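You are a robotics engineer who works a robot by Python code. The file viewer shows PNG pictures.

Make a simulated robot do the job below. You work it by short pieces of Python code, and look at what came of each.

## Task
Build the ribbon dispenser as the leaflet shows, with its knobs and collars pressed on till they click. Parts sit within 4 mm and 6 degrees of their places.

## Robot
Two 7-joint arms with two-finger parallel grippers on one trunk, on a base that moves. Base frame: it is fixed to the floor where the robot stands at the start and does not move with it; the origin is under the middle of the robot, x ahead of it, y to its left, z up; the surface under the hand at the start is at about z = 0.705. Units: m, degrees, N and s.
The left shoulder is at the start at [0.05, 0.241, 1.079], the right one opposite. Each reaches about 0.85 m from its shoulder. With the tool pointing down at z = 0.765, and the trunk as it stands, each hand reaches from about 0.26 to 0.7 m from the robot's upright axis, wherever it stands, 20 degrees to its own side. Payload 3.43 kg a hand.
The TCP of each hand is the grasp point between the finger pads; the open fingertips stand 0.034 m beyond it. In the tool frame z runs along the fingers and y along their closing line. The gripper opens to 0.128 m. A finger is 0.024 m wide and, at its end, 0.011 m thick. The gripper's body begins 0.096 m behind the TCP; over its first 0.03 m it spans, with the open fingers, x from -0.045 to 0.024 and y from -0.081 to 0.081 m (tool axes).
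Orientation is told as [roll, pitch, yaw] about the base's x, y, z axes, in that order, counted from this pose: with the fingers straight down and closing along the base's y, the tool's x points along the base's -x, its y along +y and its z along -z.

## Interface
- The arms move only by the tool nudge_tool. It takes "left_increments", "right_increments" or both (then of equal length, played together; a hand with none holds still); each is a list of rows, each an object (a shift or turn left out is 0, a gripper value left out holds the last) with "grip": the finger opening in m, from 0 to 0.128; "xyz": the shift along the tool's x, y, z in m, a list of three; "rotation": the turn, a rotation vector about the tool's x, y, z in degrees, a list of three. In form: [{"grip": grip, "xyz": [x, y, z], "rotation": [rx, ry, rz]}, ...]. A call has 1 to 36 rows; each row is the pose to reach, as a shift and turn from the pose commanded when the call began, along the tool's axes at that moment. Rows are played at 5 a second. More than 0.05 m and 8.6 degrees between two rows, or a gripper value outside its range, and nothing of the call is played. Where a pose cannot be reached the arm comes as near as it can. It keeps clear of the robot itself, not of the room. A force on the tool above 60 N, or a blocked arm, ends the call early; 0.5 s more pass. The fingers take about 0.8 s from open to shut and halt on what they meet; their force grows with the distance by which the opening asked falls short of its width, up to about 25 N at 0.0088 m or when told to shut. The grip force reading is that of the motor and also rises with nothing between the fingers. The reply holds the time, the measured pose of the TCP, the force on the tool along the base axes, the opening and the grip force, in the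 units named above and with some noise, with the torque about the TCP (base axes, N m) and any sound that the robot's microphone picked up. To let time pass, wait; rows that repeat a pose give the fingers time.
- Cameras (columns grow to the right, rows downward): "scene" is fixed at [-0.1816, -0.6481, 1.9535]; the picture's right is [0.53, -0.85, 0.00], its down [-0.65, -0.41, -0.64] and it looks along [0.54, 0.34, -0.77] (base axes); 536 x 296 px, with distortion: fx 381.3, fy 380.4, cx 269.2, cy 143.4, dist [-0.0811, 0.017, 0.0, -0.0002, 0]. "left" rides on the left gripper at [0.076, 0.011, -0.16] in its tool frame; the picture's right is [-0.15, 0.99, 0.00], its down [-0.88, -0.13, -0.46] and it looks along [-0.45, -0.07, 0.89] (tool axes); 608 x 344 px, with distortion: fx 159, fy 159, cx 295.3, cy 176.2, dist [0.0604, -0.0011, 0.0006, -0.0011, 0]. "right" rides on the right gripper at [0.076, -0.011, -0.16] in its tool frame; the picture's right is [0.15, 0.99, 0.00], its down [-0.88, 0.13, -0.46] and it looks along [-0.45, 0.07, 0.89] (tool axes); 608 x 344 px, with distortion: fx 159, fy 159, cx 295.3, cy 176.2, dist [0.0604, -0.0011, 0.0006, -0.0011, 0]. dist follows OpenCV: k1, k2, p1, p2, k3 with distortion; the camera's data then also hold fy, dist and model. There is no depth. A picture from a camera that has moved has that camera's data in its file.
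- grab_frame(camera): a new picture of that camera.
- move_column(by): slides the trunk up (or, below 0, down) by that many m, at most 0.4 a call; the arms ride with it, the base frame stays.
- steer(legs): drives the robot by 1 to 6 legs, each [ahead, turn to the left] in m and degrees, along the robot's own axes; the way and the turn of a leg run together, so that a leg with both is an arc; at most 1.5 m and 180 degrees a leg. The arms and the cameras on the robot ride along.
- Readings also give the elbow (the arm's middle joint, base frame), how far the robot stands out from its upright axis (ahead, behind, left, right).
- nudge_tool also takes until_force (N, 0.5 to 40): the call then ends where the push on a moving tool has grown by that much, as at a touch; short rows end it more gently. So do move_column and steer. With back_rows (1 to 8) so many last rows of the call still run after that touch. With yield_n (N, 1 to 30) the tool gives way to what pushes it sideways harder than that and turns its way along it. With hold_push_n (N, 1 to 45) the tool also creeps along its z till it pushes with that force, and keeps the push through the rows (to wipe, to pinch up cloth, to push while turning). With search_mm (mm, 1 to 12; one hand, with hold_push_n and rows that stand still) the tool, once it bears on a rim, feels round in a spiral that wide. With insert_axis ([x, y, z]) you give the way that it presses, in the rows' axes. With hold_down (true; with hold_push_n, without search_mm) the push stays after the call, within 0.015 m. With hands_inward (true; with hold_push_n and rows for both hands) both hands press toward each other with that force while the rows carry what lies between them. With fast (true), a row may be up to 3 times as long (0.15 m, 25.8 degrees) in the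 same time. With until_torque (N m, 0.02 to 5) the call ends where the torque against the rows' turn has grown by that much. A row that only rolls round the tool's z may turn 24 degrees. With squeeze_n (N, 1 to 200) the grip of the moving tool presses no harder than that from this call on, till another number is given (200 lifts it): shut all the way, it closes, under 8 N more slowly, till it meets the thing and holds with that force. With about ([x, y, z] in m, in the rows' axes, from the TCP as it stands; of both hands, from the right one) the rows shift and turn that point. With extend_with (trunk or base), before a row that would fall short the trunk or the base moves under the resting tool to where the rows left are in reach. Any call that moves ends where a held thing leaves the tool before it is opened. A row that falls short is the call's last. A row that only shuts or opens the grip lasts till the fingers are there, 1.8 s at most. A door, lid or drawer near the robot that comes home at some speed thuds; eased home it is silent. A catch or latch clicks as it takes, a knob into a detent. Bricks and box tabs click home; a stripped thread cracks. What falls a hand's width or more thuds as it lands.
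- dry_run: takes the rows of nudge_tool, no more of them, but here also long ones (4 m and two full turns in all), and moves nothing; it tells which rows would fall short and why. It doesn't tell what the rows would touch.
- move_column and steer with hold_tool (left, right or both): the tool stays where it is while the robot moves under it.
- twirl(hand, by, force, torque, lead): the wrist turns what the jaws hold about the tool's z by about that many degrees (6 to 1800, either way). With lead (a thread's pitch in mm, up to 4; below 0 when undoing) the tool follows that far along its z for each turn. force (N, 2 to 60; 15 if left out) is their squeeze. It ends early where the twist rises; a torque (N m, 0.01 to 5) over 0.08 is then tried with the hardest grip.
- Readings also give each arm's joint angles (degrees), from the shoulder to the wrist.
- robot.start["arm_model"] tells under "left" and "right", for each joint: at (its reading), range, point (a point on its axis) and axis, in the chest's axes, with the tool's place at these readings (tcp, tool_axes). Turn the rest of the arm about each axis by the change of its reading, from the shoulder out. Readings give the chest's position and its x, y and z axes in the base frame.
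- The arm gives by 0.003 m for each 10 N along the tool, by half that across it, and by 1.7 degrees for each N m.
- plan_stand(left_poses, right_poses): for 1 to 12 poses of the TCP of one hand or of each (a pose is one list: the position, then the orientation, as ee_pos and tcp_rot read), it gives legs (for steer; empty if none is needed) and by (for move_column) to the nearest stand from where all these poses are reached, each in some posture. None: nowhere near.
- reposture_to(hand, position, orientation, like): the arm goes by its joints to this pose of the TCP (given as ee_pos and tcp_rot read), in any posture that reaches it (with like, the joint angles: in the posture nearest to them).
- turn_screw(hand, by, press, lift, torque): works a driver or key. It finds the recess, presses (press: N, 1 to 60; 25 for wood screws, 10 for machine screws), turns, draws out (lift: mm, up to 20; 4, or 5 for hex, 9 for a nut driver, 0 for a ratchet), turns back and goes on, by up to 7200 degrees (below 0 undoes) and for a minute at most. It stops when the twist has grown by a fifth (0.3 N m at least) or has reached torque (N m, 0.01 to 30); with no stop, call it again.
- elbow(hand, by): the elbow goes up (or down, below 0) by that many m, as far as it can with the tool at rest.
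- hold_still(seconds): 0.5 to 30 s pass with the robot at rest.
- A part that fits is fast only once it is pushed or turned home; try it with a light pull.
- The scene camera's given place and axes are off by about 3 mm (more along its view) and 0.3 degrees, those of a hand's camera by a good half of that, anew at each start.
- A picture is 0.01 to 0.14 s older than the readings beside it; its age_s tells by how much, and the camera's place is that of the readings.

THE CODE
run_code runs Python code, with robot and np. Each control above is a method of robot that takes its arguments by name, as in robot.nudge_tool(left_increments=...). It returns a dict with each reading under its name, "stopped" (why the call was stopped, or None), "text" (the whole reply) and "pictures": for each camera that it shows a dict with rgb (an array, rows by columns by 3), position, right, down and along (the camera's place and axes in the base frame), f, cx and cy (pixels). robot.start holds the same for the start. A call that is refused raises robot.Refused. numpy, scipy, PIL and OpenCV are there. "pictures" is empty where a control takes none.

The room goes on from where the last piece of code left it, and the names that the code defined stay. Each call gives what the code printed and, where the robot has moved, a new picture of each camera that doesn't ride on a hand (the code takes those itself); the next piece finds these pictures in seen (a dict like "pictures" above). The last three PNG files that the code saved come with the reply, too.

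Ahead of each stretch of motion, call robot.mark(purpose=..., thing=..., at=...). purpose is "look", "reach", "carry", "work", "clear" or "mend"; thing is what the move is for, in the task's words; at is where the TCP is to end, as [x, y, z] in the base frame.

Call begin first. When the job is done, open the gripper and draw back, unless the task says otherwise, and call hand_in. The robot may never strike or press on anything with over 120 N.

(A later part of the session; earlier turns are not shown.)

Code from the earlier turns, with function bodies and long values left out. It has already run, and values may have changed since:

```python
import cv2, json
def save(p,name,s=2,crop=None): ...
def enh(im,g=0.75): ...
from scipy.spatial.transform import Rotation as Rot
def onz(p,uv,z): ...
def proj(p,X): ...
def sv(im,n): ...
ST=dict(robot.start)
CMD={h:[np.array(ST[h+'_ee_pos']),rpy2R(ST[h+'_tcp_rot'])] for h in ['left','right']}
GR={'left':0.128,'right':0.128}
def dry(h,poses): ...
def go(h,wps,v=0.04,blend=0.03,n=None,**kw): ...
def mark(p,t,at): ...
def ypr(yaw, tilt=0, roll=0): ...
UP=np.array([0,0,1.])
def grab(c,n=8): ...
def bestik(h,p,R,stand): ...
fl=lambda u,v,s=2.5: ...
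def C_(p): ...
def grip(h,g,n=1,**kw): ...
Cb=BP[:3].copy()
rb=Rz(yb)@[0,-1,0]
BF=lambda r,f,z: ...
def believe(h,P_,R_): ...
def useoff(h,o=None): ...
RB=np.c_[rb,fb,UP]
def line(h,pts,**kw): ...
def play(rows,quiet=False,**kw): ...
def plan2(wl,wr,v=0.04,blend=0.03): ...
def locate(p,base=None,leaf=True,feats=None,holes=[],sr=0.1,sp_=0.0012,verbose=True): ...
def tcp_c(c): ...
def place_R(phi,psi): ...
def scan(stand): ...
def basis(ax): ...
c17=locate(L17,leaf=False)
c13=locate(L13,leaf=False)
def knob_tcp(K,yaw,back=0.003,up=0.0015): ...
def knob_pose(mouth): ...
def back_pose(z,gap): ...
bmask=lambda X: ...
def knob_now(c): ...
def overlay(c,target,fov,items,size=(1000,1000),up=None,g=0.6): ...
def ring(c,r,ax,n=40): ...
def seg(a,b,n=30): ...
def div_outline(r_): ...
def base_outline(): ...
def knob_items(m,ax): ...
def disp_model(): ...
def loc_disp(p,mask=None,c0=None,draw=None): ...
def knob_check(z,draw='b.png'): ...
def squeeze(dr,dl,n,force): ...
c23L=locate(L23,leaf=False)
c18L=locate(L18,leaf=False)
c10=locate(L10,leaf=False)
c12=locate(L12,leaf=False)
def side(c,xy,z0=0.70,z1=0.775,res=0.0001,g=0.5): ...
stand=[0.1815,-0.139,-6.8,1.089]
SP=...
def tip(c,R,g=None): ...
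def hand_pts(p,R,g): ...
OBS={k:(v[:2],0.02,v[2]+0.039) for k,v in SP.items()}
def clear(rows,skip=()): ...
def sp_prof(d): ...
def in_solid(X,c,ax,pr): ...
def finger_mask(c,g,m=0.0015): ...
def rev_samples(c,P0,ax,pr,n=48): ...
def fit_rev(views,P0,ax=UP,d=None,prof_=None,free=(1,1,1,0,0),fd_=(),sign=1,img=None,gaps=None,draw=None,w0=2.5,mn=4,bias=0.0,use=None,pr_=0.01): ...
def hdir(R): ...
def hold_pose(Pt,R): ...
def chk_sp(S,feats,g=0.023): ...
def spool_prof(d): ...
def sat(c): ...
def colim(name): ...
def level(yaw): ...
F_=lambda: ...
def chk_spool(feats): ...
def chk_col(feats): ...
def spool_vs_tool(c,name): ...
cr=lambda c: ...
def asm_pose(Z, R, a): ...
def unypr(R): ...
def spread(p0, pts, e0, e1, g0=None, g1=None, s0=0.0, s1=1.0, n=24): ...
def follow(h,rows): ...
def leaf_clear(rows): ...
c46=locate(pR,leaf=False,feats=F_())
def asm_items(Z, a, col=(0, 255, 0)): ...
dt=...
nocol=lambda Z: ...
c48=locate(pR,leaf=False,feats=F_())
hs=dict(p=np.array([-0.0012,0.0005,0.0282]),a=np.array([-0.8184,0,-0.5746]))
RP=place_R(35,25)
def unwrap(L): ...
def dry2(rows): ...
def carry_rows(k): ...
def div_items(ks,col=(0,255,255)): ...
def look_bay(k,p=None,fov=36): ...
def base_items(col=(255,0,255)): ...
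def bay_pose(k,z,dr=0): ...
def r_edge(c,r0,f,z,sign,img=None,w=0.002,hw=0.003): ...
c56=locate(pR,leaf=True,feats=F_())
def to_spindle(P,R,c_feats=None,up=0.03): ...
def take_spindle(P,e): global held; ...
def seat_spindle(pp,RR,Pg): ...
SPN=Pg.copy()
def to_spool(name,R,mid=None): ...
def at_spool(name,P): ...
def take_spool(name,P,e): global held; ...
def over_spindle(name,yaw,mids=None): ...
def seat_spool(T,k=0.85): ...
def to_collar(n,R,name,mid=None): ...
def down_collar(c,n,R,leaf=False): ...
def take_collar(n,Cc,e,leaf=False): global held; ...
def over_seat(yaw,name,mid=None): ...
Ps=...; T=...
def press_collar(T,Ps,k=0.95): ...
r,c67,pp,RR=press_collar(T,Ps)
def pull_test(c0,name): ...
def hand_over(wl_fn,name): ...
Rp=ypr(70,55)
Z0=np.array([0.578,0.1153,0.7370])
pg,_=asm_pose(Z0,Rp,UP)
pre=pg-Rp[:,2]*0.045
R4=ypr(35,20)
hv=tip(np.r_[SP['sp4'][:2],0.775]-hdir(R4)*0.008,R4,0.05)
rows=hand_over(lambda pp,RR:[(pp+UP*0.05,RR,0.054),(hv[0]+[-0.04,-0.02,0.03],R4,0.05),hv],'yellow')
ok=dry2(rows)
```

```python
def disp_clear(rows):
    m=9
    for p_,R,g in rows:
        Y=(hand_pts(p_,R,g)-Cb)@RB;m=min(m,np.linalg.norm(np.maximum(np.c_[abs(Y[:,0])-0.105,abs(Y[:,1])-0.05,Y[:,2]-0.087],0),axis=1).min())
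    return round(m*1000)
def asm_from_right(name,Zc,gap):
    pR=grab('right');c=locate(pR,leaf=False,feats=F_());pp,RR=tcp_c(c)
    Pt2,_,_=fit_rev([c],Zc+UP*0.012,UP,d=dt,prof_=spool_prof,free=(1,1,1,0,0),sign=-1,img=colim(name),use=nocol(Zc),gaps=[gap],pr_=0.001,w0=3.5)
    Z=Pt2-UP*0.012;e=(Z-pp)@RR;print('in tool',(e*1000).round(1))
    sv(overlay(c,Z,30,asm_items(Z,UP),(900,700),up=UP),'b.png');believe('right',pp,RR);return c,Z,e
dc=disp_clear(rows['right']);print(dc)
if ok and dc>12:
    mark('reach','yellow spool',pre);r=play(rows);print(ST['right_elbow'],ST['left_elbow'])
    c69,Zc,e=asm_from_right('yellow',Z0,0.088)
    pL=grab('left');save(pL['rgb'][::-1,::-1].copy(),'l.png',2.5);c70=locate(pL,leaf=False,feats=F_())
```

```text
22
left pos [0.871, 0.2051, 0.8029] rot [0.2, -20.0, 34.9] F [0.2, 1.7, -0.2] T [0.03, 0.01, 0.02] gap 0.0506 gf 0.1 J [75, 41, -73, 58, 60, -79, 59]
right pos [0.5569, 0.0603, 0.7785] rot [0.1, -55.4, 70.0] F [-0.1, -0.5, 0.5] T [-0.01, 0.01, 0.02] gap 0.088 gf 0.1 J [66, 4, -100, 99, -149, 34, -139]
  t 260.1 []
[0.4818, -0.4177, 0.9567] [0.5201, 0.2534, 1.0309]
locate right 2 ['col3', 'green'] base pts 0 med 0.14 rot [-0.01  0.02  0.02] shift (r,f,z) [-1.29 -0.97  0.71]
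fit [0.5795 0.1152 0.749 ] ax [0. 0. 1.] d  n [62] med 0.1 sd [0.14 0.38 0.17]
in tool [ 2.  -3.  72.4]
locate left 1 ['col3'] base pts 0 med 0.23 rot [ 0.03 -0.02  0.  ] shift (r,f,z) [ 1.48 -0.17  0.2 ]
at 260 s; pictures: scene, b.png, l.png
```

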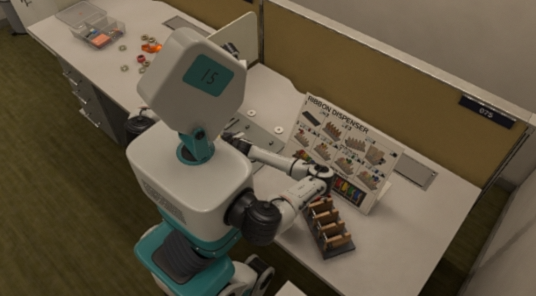

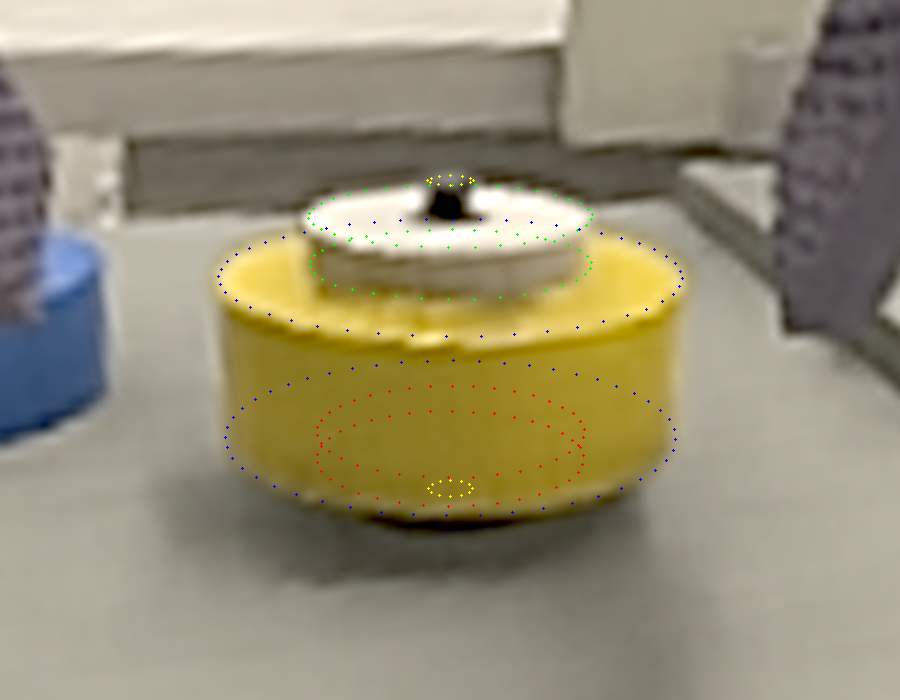

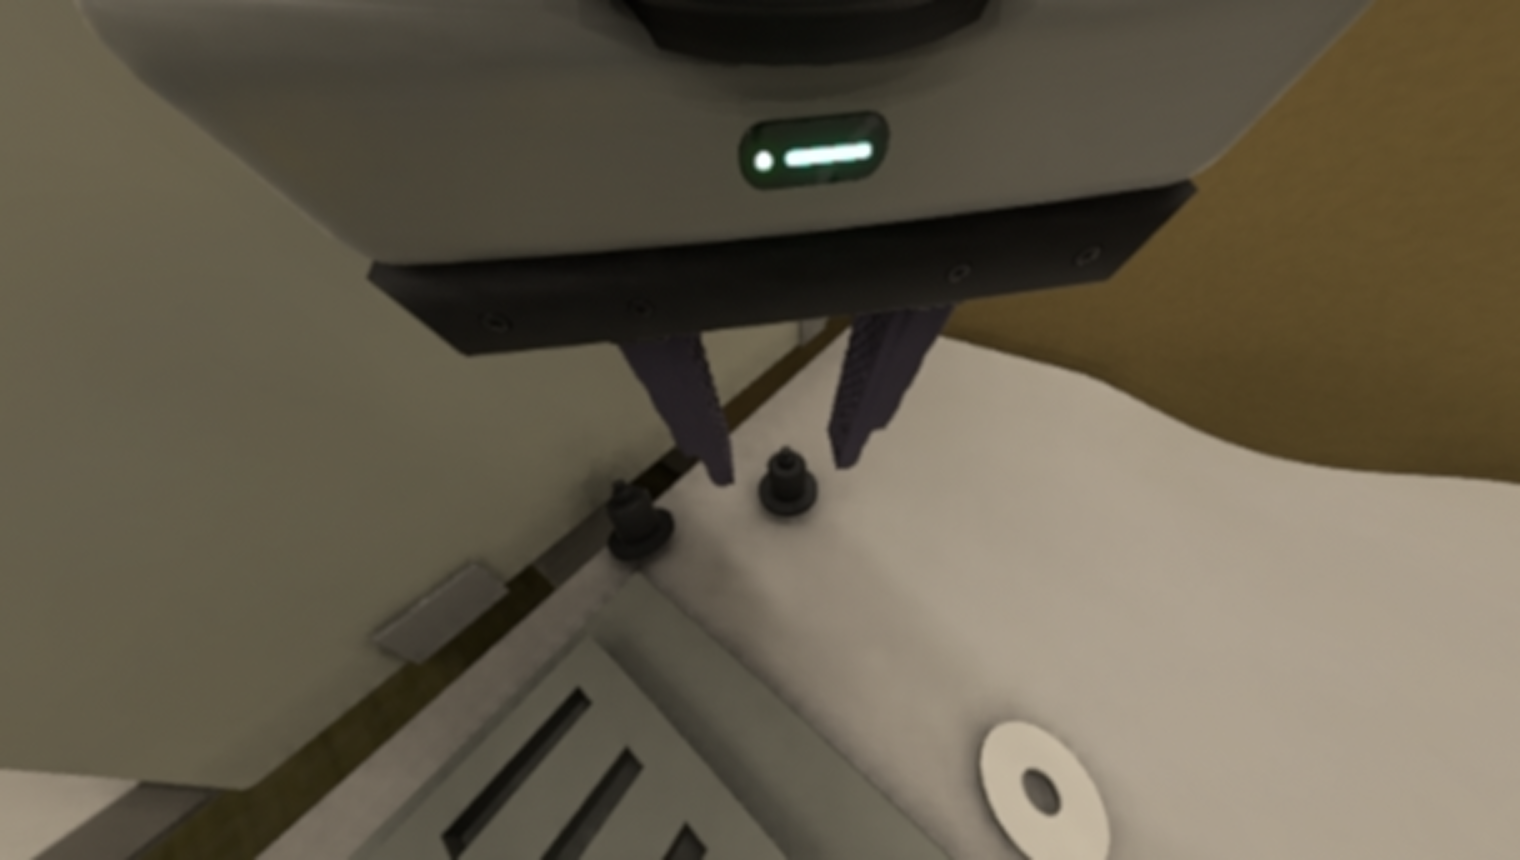

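```python
def onto_asm(name,Zc):
    pg,_=asm_pose(Zc,Rp,UP);mark('reach',name+' spool',pg)
    r=play({'right':[(pg-Rp[:,2]*s,Rp,0.08 if s<0.02 else 0.088) for s in (0.036,0.024,0.012,0.003,0)]});print(ST['right_elbow'],'want',((Zc-pg)@Rp*1000).round(1))
    return asm_from_right(name,Zc,0.08)
c71,Zc,e=onto_asm('yellow',Zc)
```

```text
right pos [0.5714, 0.0934, 0.7532] rot [-0.2, -54.6, 70.3] F [0.0, -0.6, -0.3] T [-0.02, 0.04, -0.02] gap 0.0802 gf 0.1 J [65, -3, -102, 88, -146, 30, -141]
  t 261.4 []
[0.4822, -0.3808, 0.9544] want [-0.4  0.  27.6]
locate right 1 ['col3'] base pts 0 med 0.29 rot [-0.03  0.03 -0.02] shift (r,f,z) [-0.59 -0.86  0.65]
fit [0.5793 0.1161 0.7485] ax [0. 0. 1.] d  n [58] med 0.16 sd [0.17 0.38 0.14]
in tool [ 0.4  1.4 29.1]
at 261 s; pictures: scene, b.png
```

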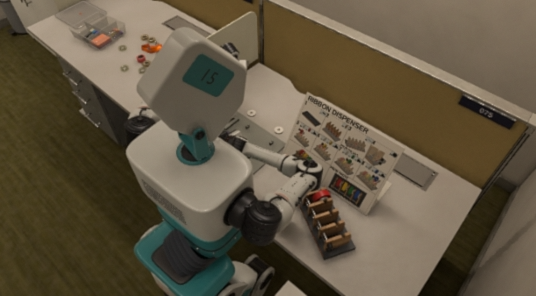

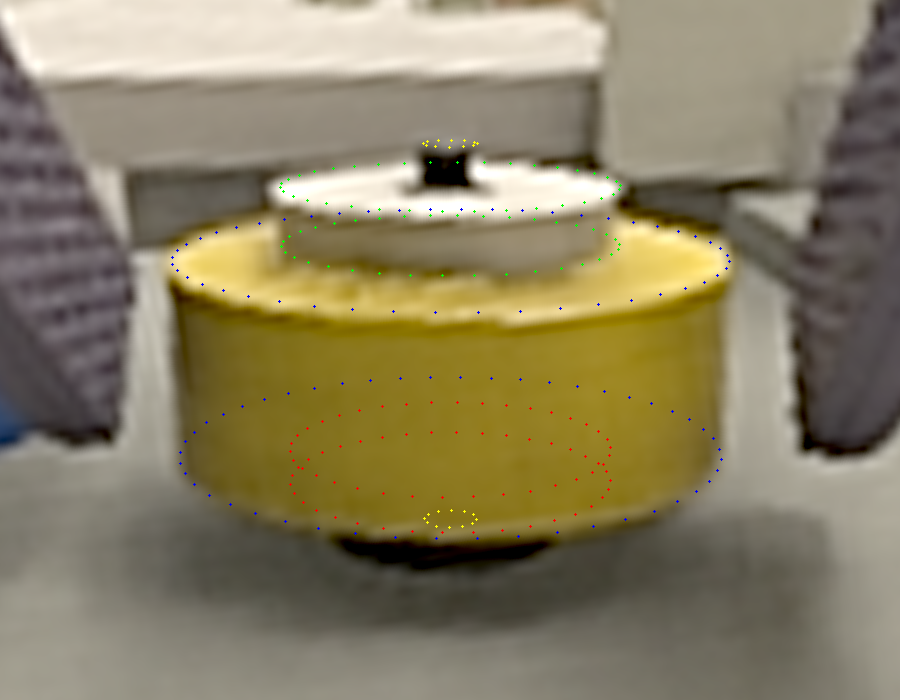

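```python
def take_asm(name,e):
    global hs
    pp,RR=CMD['right'];q=pp+RR@(e-[-0.001,0.0002,0.0283])
    r=play({'right':[(q,RR,GR['right']),(q,RR,0.0)]})
    pR=grab('right');c=C_(pR);pp,RR=tcp_c(c);Zg=pp+RR@[-0.001,0.0005,0.0283]
    Pt2,_,_=fit_rev([c],Zg+UP*0.012,UP,d=dt,prof_=spool_prof,free=(1,1,1,0,0),sign=-1,img=colim(name),use=nocol(Zg),gaps=[0.065],pr_=0.0005)
    a=UP@RR;print('in tool',((Pt2-UP*0.012-pp)@RR*1000).round(1),a);a[1]=0;a/=np.linalg.norm(a)
    hs=dict(p=(Pt2-UP*0.012-pp)@RR,a=a);sv(overlay(c,Zg,30,asm_items(Pt2-UP*0.012,UP),(900,700),up=UP),'a.png');believe('right',pp,RR);return r,c
r,c72=take_asm('yellow',e)
def set_RP():
    global RP
    R=place_R(35,25);v=np.cross(R@hs['a'],rb);RP=Rot.from_rotvec(v).as_matrix()@R
set_RP();useoff('right')
rows=carry_rows(1);print(len(rows['right']),disp_clear(rows['right']),leaf_clear(rows['right']))
if 0.06<r['right_finger_gap']<0.068 and dry2(rows):
    mark('carry','yellow spool',bay_pose(1,0.0535)[0]);r=play(rows);print(ST['right_elbow'])
    c73,pp,RR,Z,a=look_bay(1)
```

```text
right pos [0.5718, 0.0925, 0.7503] rot [0.0, -54.7, 70.0] F [0.3, -0.4, -0.2] T [-0.02, 0.0, 0.01] gap 0.0639 gf 25.3 J [64, -3, -102, 87, -147, 30, -141]
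  t 262.6 []
fit [0.5803 0.1157 0.7485] ax [0. 0. 1.] d  n [26] med 0.1 sd [0.26 0.38 0.15]
in tool [-1.4  0.9 27.8] [-0.8159  0.0011 -0.5782]
Traceback (most recent call last):
  File "code135", line 14, in <module>
    rows=carry_rows(1);print(len(rows['right']),disp_clear(rows['right']),leaf_clear(rows['right']))
                                                ~~~~~~~~~~^^^^^^^^^^^^^^^
  File "code133", line 4, in disp_clear
    Y=(hand_pts(p_,R,g)-Cb)@RB;m=min(m,np.linalg.norm(np.maximum(np.c_[abs(Y[:,0])-0.105,abs(Y[:,1])-0.05,Y[:,2]-0.087],0),axis=1).min())
       ~~~~~~~~^^^^^^^^
  File "code86", line 8, in hand_pts
    for y in (g/2,g/2+th): P.append([x,s*y,z])
              ~^~
TypeError: unsupported operand type(s) for /: 'NoneType' and 'int'
at 263 s; pictures: scene, a.png
```

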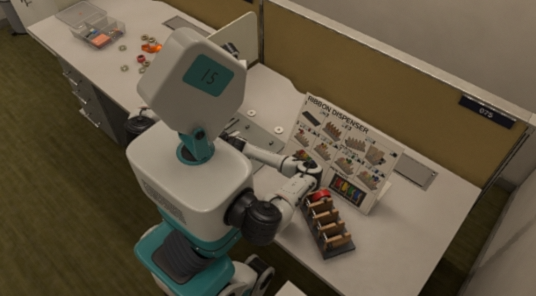

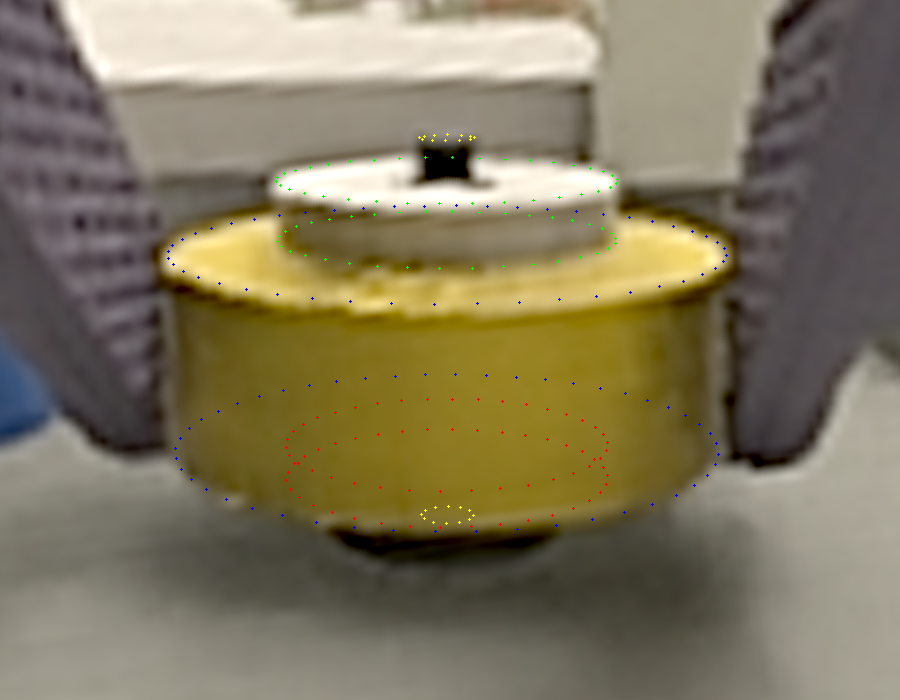

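```python
hs['p']=hs['p']-hs['a']*0.001
fillg=lambda rows,g:[(a,b,g) for a,b,_ in rows]
def held_clear(rows):
    m=9
    for p_,R,g in rows[:-2]:
        Y=(np.r_[ring(p_+R@(hs['p']+hs['a']*0.012),0.033,R@hs['a']),ring(p_+R@(hs['p']-hs['a']*0.012),0.033,R@hs['a'])]-Cb)@RB;m=min(m,np.linalg.norm(np.maximum(np.c_[abs(Y[:,0])-0.105,abs(Y[:,1])-0.05,Y[:,2]-0.087],0),axis=1).min())
    return round(m*1000)
rows=carry_rows(1);rr=fillg(rows['right'],0.065);print(len(rr),disp_clear(rr),leaf_clear(rr),held_clear(rr),[(((x[0]+x[1]@hs['p'])-Cb)@RB*1000).round() for x in rr[-6:]])
if dry2(rows) and held_clear(rr)>10:
    mark('carry','yellow spool',bay_pose(1,0.0535)[0]);r=play(rows);print(ST['right_elbow'])
    c73,pp,RR,Z,a=look_bay(1)
```

```text
31 0 104 28 [array([-105.,  -10.,  149.]), array([-83.,  -4., 149.]), array([-61.,   3., 149.]), array([-39.,   9., 148.]), array([-26.,  13., 131.]), array([-26.,  13., 113.])]
every row is in reach
right pos [0.5089, -0.4716, 0.86] rot [-29.5, 31.8, -145.0] F [0.2, 0.6, -1.2] T [-0.05, 0.03, 0.0] gap 0.0639 gf 24.8 J [54, 87, -63, 111, -53, 68, -38]
  t 269.3 []
[0.198, -0.6962, 1.077]
locate right 130 ['green'] base pts 0 med 0.18 rot [-0.04 -0.06  0.06] shift (r,f,z) [-0.72 -2.77 -0.14]
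Z [-27.6   9.5 114.6] a [ 1.     -0.0026 -0.0009]
at 269 s; pictures: scene, b.png
```

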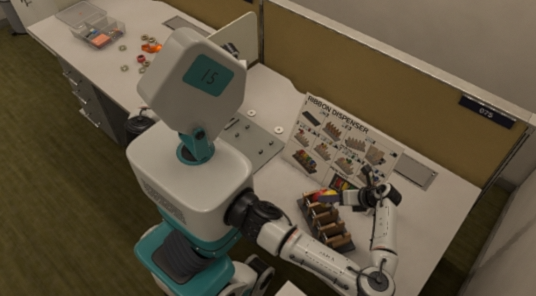

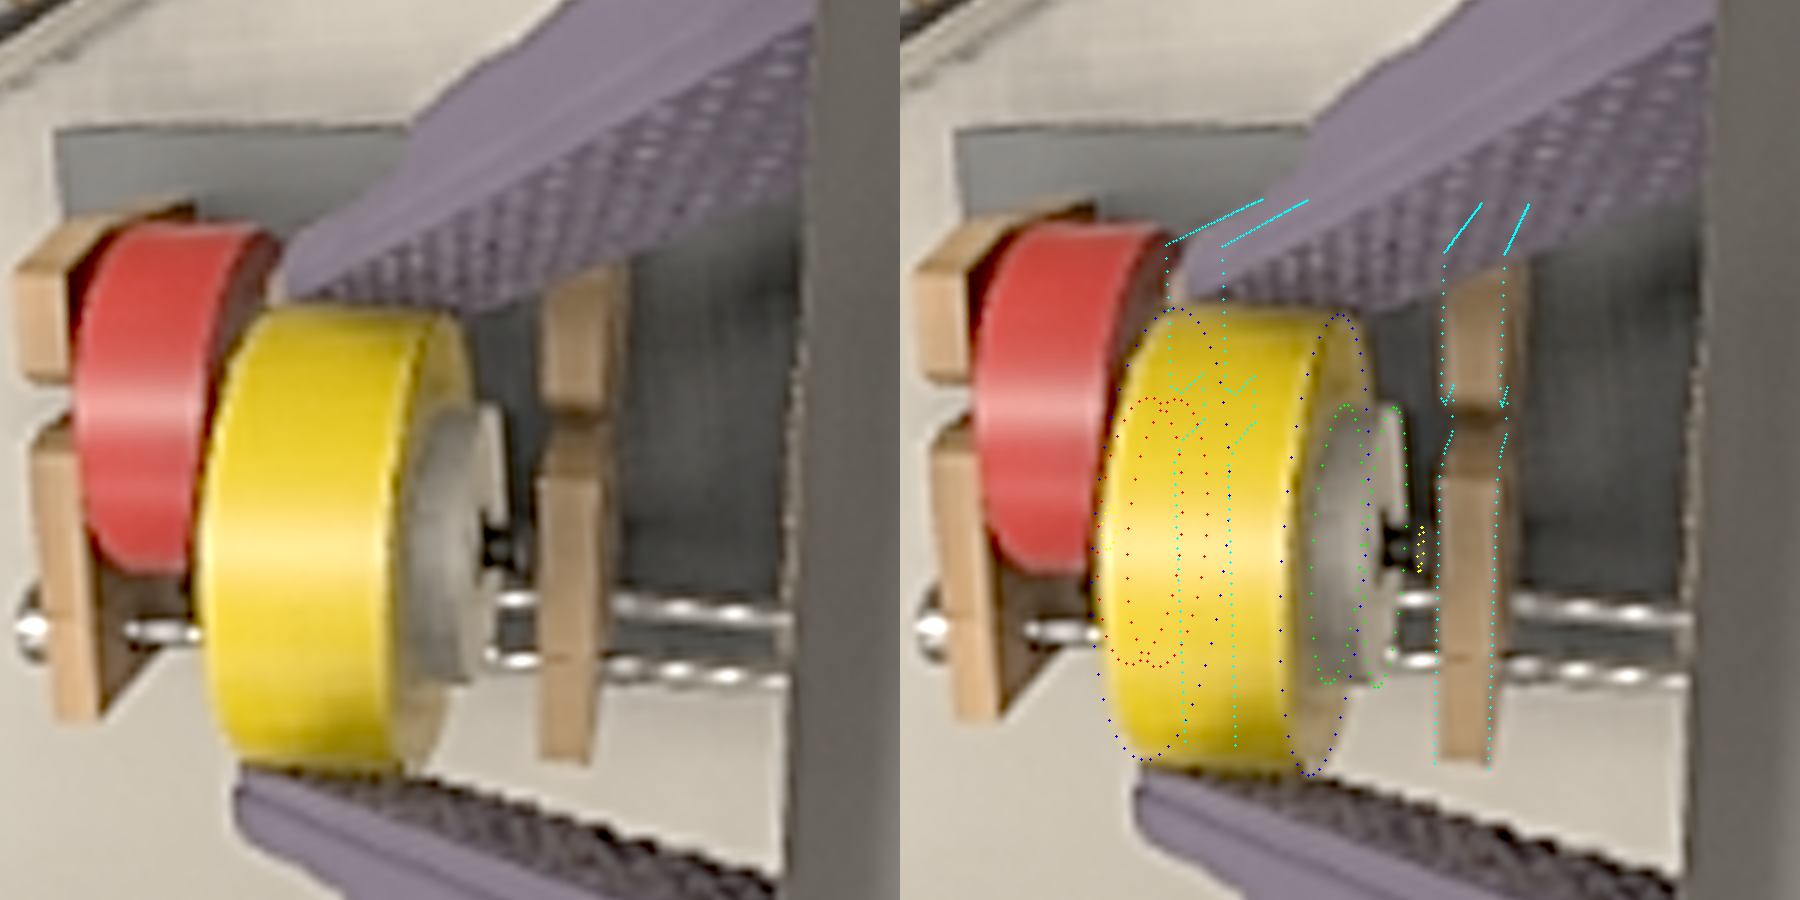

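```python
def div_r(c,k,fs=(0.03,0.0,-0.01,-0.02)):
    r0=-0.0958+0.0479*k;L=[r_edge(c,r0-0.005,f,0.07,1) for f in fs];R_=[r_edge(c,r0+0.005,f,0.07,-1) for f in fs]
    print('div',k,'L',np.round(np.array(L)-(r0-0.005)*1000,1),'R',np.round(np.array(R_)-(r0+0.005)*1000,1))
for k in (0,1,2): div_r(c56,k)
div_r(c73,0);div_r(c73,2)
believe('right',pp,RR)
r=play({'right':[(*bay_pose(1,z,0.0005),None) for z in (0.108,0.099,0.094)]},until_force=4)
c74,pp,RR,Z,a=look_bay(1,fov=30);div_r(c74,2)
```

```text
div 0 L [-2.  -2.   2.   0.4] R [-0.6 -0.5 -0.1 -0.1]
div 1 L [0.2 1.  0.5 0.4] R [0.5 0.6 0.  0.2]
div 2 L [ 0.1 -0.2  0.1  0.1] R [0.4 0.4 0.4 0.8]
div 0 L [-2.   3.3  2.   0.9] R [-0.2 -0.1 -0.2 -0. ]
div 2 L [0.3 0.1 0.4 0.4] R [0.2 0.2 0.3 0.3]
right pos [0.5107, -0.4763, 0.8385] rot [-30.1, 31.8, -145.3] F [-0.7, 0.3, -0.9] T [0.03, -0.01, -0.02] gap 0.0639 gf 24.2 J [52, 86, -65, 108, -53, 66, -41]
  t 270.5 []
locate right 107 ['green'] base pts 0 med 0.24 rot [ 0.01 -0.1   0.06] shift (r,f,z) [-1.81 -2.24  0.72]
Z [-25.9  13.4  92.6] a [ 1.     -0.0021 -0.0043]
div 2 L [0.3 0.8 0.1 0.5] R [0.2 0.5 0.2 0.3]
at 271 s; pictures: scene, b.png
```

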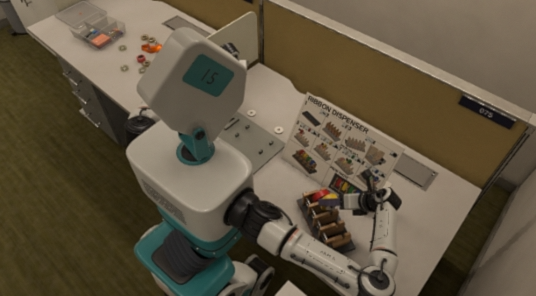

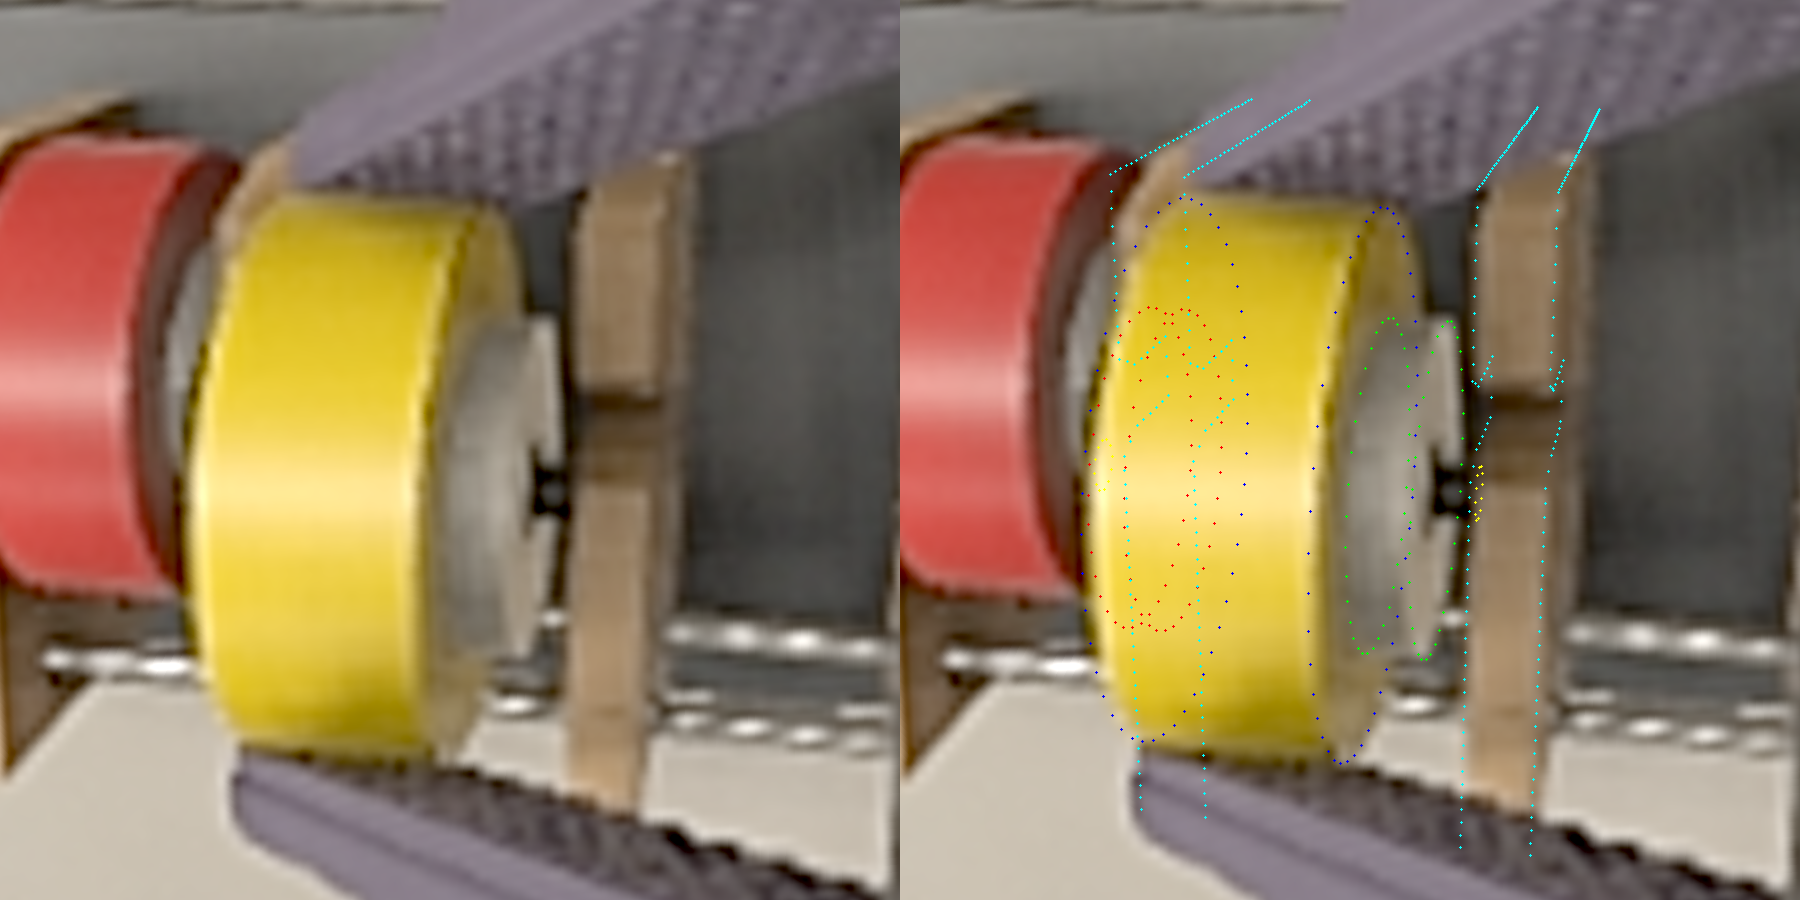

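```python
believe('right',pp,RR)
r=play({'right':[(*bay_pose(1,z,0.0006),None) for z in (0.091,0.088,0.084,0.079,0.073,0.067,0.062,0.057,0.0535)]},until_force=3)
c75,pp,RR,Z,a=look_bay(1,fov=34)
```

```text
right pos [0.5112, -0.4754, 0.831] rot [-29.6, 31.7, -144.8] F [-0.4, -0.4, 0.4] T [0.02, -0.01, 0.03] gap 0.0639 gf 24.8 J [52, 86, -65, 108, -54, 66, -42]
  t 272.0 ["stopped in row 5 (right hand): the force on the tool changed by as much as was asked; the commanded pose now lies on the row's line, as far along as the tool got"]
locate right 99 ['green'] base pts 0 med 0.27 rot [ 0.01 -0.04  0.03] shift (r,f,z) [-1.32 -2.57 -0.94]
Z [-26.   12.8  85.5] a [ 1.      0.0048 -0.0019]
at 272 s; pictures: scene, b.png
```

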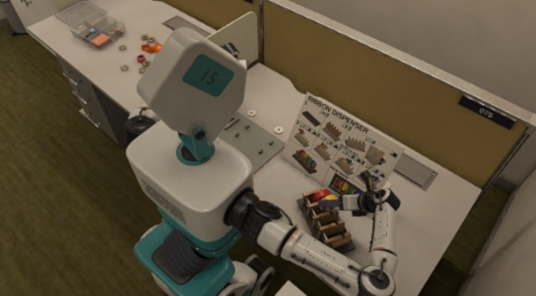

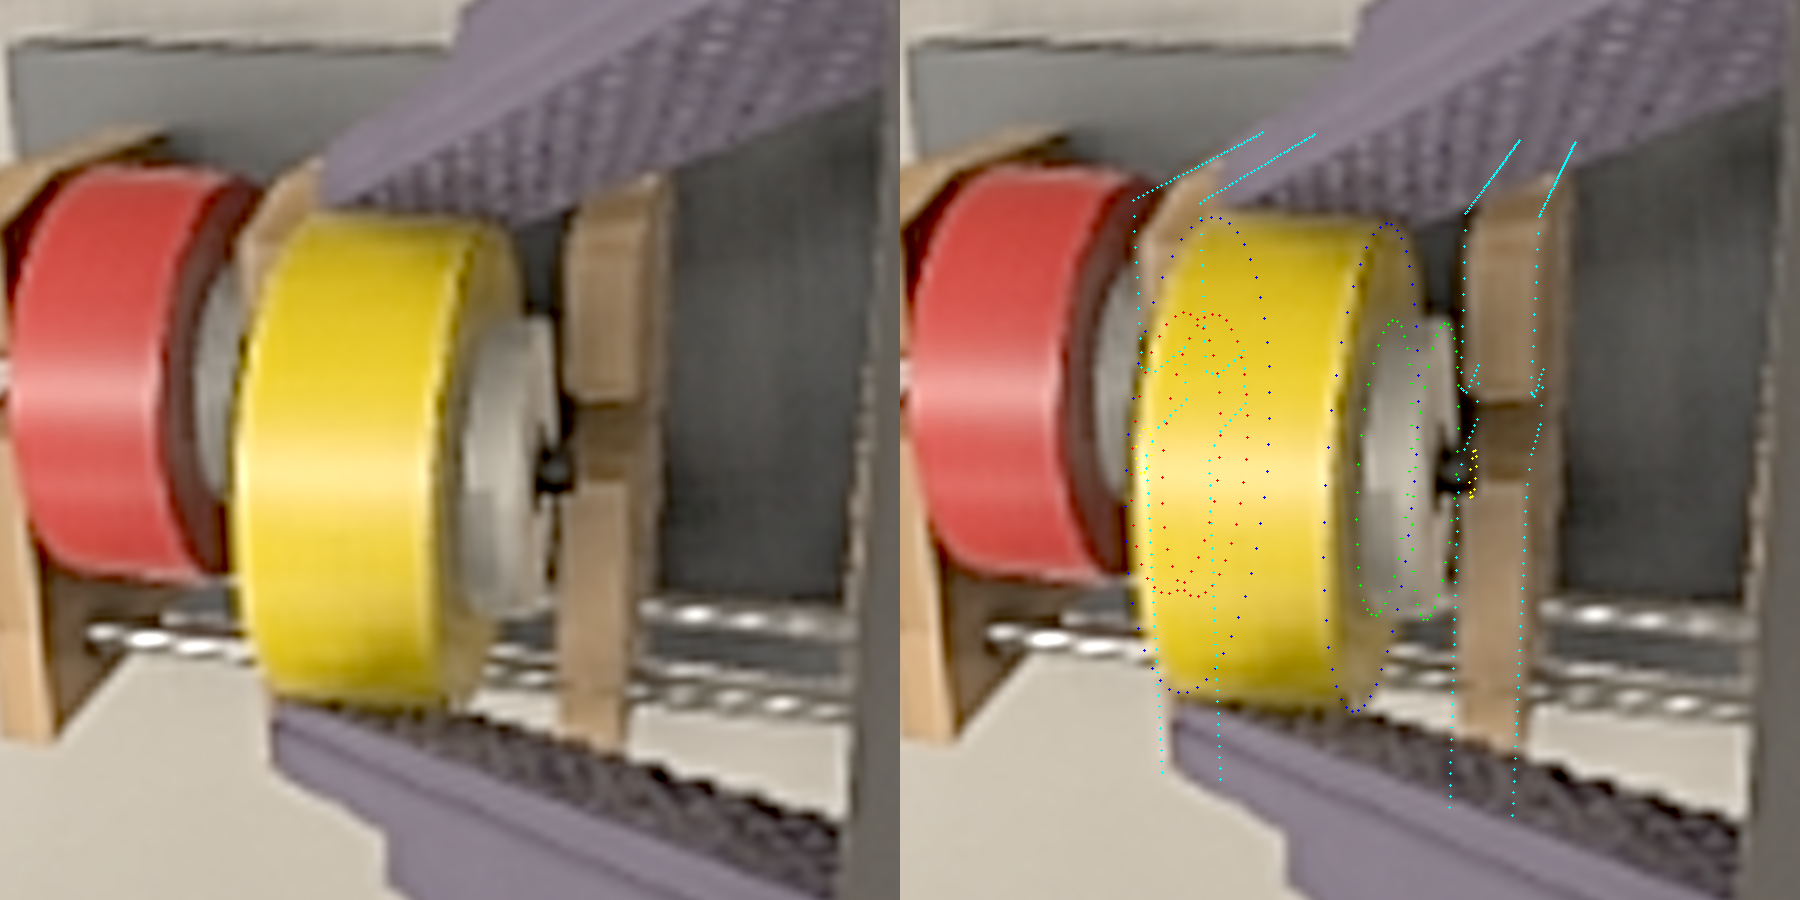

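```python
believe('right',pp,RR)
r=play({'right':[(*bay_pose(1,z,0.0014),None) for z in (0.0865,0.083,0.078,0.073,0.068,0.063,0.058,0.0535)]},until_force=3.5)
c76,pp,RR,Z,a=look_bay(1,fov=34)
```

```text
right pos [0.5111, -0.4763, 0.7988] rot [-29.8, 31.3, -145.0] F [-1.6, 1.7, 0.4] T [0.05, 0.06, 0.04] gap 0.0639 gf 24.3 J [48, 84, -67, 106, -55, 63, -45]
  t 274.0 []
locate right 68 ['green'] base pts 0 med 0.36 rot [ 0.02  0.   -0.  ] shift (r,f,z) [-0.19 -2.16 -0.37]
Z [-24.3  14.   52.5] a [ 1.     -0.0009  0.0029]
at 274 s; pictures: scene, b.png
```

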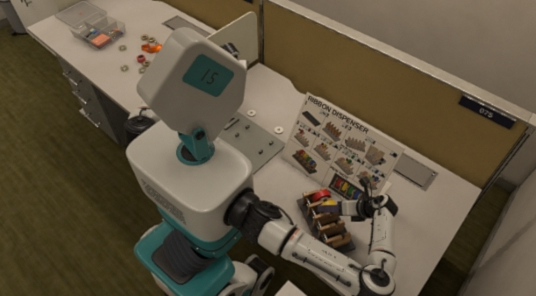

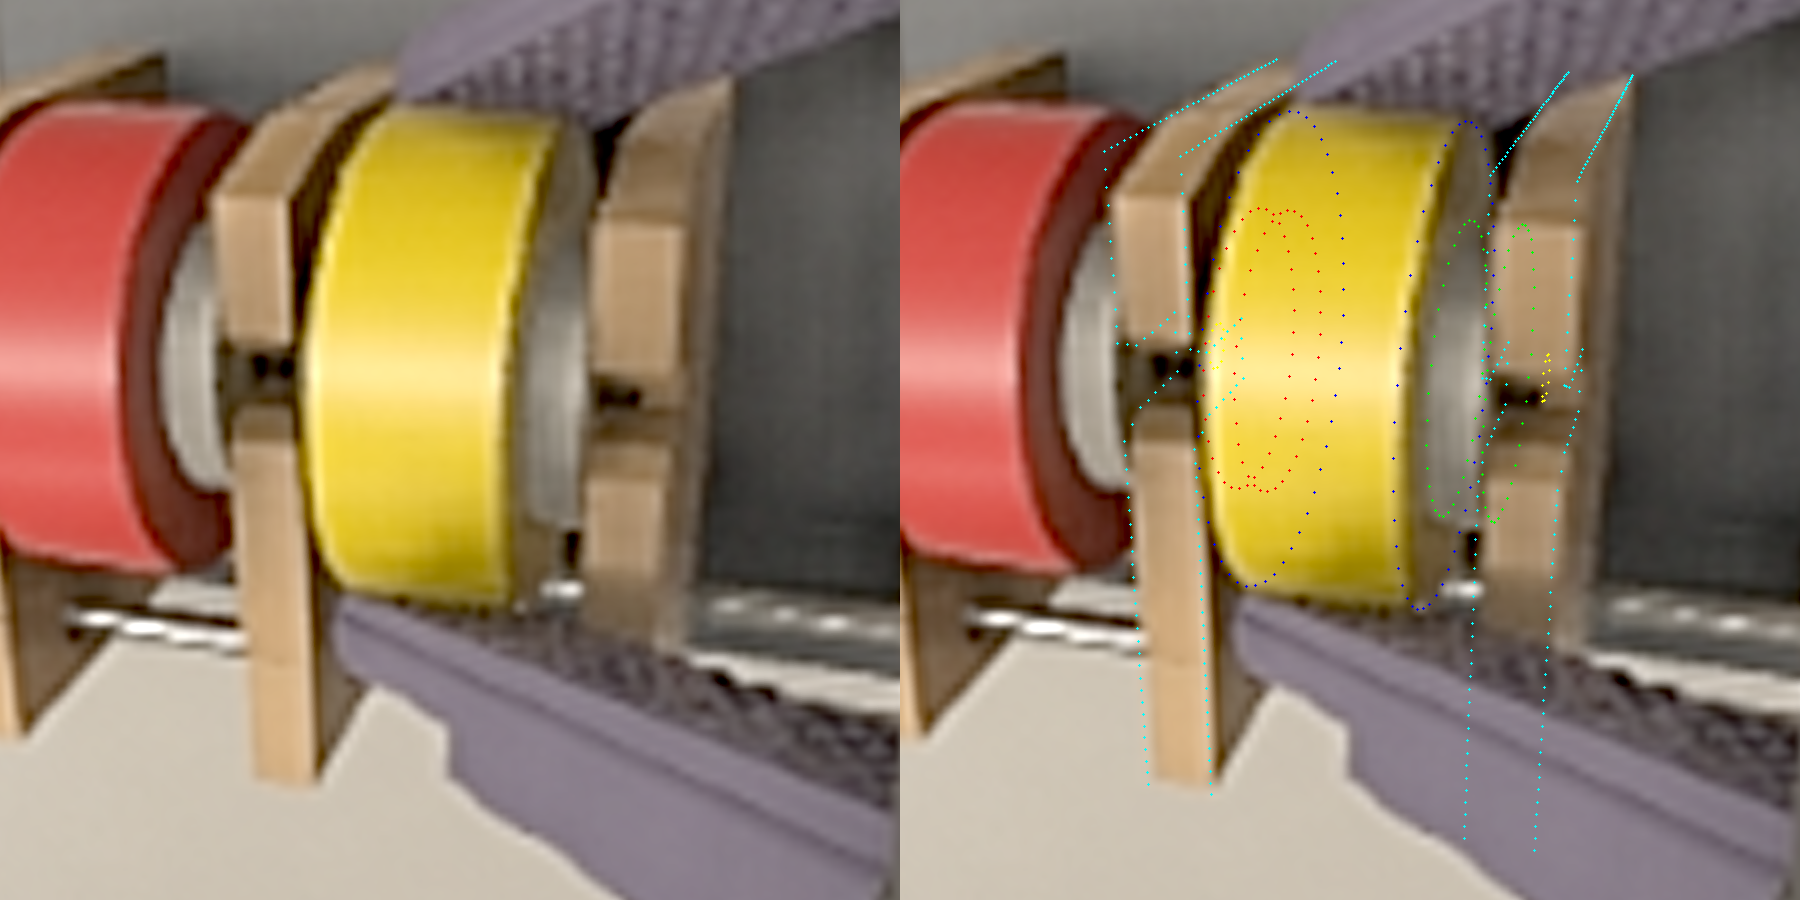

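```python
def release_bay(k,name,pp,RR):
    believe('right',pp,RR)
    mark('clear',name+' spool',pp-RR[:,2]*0.06+UP*0.025)
    r=grip('right',0.072)
    r=go('right',[(pp-RR[:,2]*0.045,RR),(pp-RR[:,2]*0.06+UP*0.025,RR)],v=0.025,blend=0.015)
    for n in ('st','stp'): OBS.pop(n,None)
    pR=grab('right');c=locate(pR,leaf=True,feats=F_())
    t=BF(-0.072+0.048*k,0.013,0.06);I=div_items(range(k+2))
    for j in range(k+1): I+=asm_items(BF(-0.0735+0.0479*j,0.013,0.0535),rb)[:4]
    sv(np.hstack([overlay(c,t,36,[],(900,900)),overlay(c,t,36,I,(900,900))]),'b.png');return c
c77=release_bay(1,'yellow',pp,RR)
for k in (1,2,3): div_r(c77,k)
pL=grab('left');c78=locate(pL,leaf=False,feats=F_())
P4=onz(c78,fl(788,492),0.7165);P3=onz(c78,fl(641,531),0.7165);print(P3,P4)
P4,_,_=fit_rev([c78],P4,free=(1,1,0,0,0),gaps=[0.05],w0=3)
fit_rev([c78,c10,c12,c46],P4,free=(1,1,1,1,1),gaps=[0.05,0.03,0.03,0.088],w0=2.5,draw='a.png')
P3,_,_=fit_rev([c78],P3,free=(1,1,0,0,0),gaps=[0.05],w0=3)
```

```text
right pos [0.5111, -0.4785, 0.7985] rot [-29.8, 31.3, -145.0] F [-0.2, -0.5, -0.1] T [0.04, -0.03, 0.0] gap 0.0717 gf 0.0 J [48, 84, -67, 106, -55, 63, -45]
  t 274.7 []
right pos [0.5065, -0.5167, 0.868] rot [-29.8, 31.2, -145.0] F [0.2, -0.7, -0.7] T [-0.01, 0.01, 0.01] gap 0.0717 gf 0.1 J [53, 89, -61, 104, -50, 74, -45]
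  t 276.0 []
locate right 120 ['green'] base pts 0 med 0.19 rot [-0.03 -0.05  0.16] shift (r,f,z) [-2.12 -1.3  -0.32]
div 1 L [0.4 0.9 0.4 0.3] R [ 0.3 -0.9 -0.3  0.4]
div 2 L [1.  0.5 0.5 0.7] R [0.8 0.5 0.5 0.2]
div 3 L [-0.2 -0.1 -0.1  0.5] R [0.3 0.3 0.2 0.4]
locate left 1 ['col3'] base pts 0 med 0.24 rot [ 0.03 -0.02 -0.  ] shift (r,f,z) [ 1.46 -0.05  0.26]
[0.8321 0.2874 0.7165] [0.8953 0.2183 0.7165]
fit [0.8986 0.2203 0.7165] ax [0. 0. 1.] d  n [86] med 0.15 sd [0.1  0.08]
fit [0.8995 0.2207 0.7153] ax [-0.007 -0.005  1.   ] d  n [84, 0, 20, 116] med 0.11 sd [0.14 0.1  0.13 0.18 0.2 ]
fit [0.8343 0.2912 0.7165] ax [0. 0. 1.] d  n [58] med 0.32 sd [0.12 0.14]
at 276 s; pictures: scene, b.png, a.png
```

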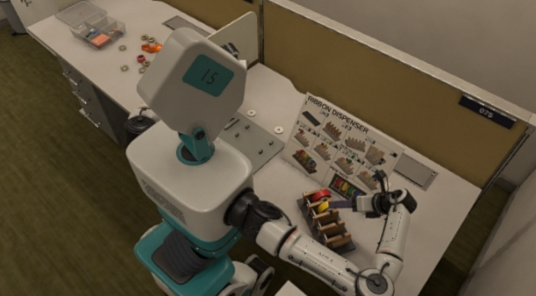

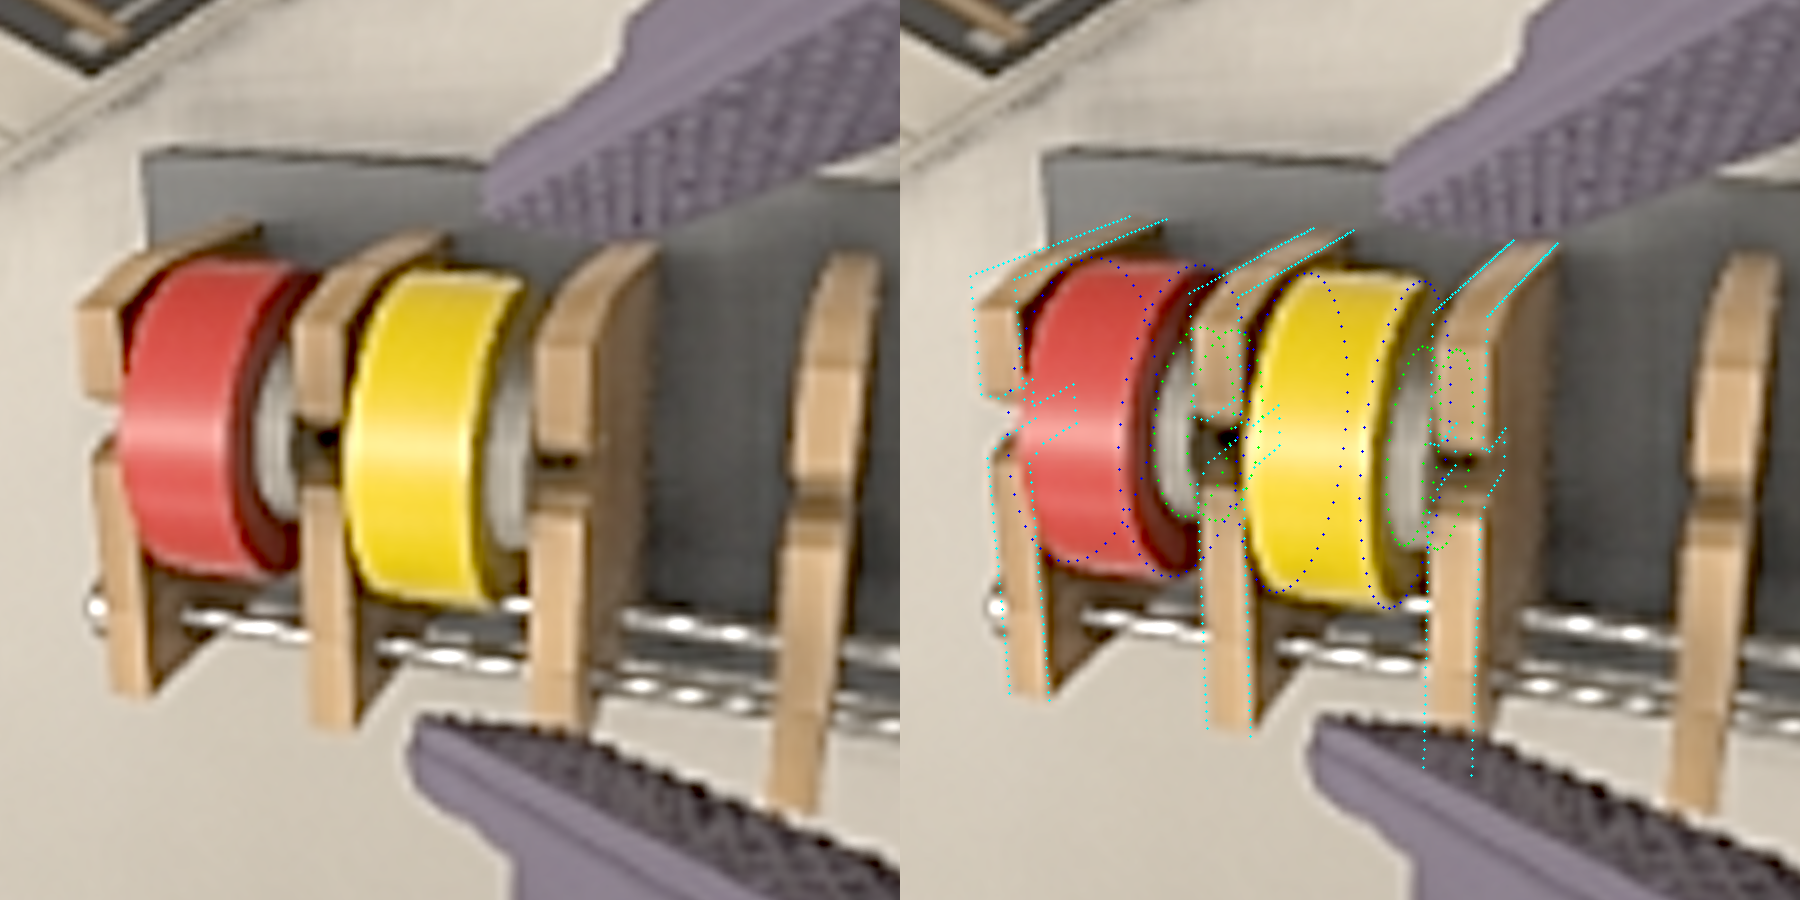

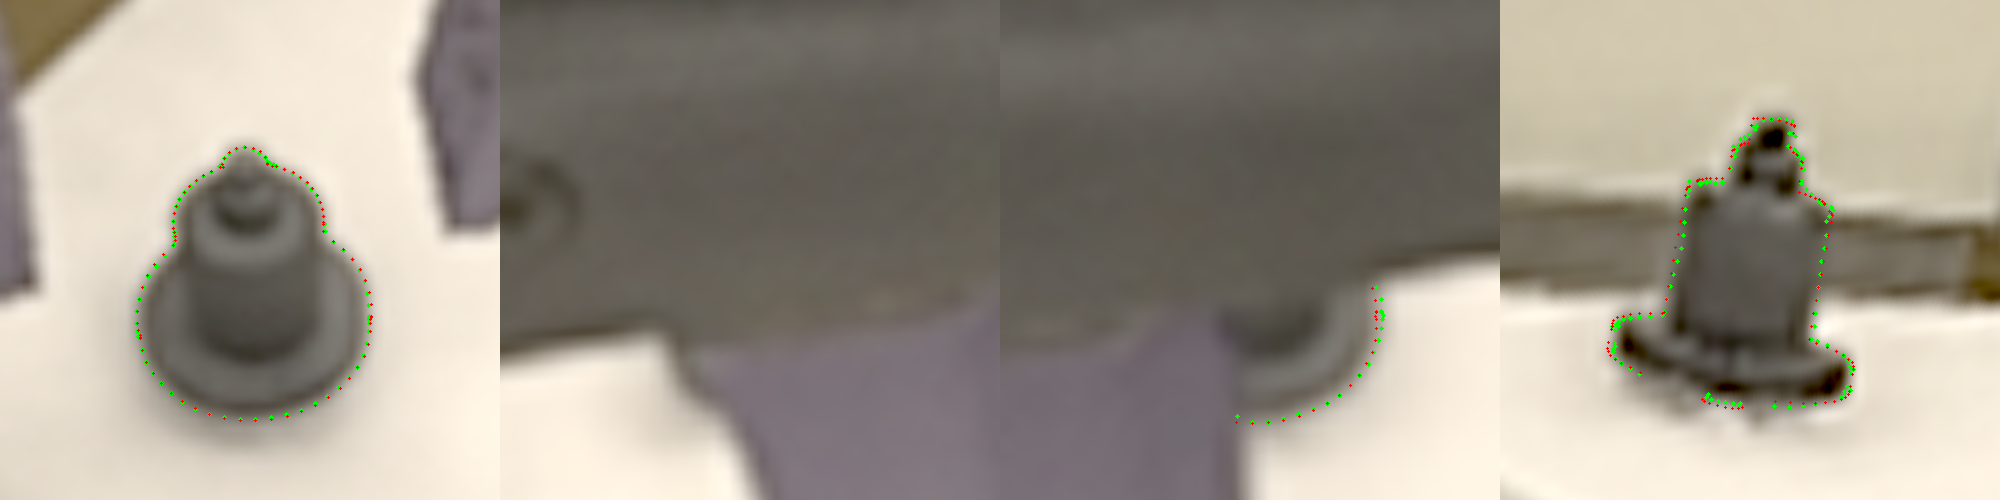

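```python
P4=np.array([0.8990,0.2205,0.7160]);SP['sp4']=P4;SP['sp3']=np.array([0.8345,0.291,0.716]);OBS['sp3']=(SP['sp3'][:2],0.02,0.755)
believe('left',*tcp_c(c78))
tg=tip(P4+UP*0.007,R4,0.04);print(clear([tg,(tg[0]+UP*0.035,R4,0.045)],skip=('sp4',)))
if 'every row' in dry('left',[(tg[0]+UP*0.035,R4),tg[:2]])['text']: c79,Pb_,e=to_spindle(P4,R4,up=0.035)
```

```text
{'sp3': 37, 'screen': 38, 'z': 19}
every row is in reach
left pos [0.8937, 0.2146, 0.7541] rot [0.2, -19.9, 34.9] F [0.1, 1.3, -0.4] T [-0.02, 0.0, 0.01] gap 0.0334 gf 0.0 J [72, 34, -73, 43, 59, -72, 52]
  t 277.5 []
locate left 0 [] base pts 0 med 0.0 rot [0. 0. 0.] shift (r,f,z) [0. 0. 0.]
fit [0.8997 0.2202 0.716 ] ax [0. 0. 1.] d  n [70] med 0.2 sd [0.1  0.09]
spindle in tool [-0.5  0.2 24.1] [ 0.0016  0.     -0.0015]
at 277 s; pictures: scene, a.png
```

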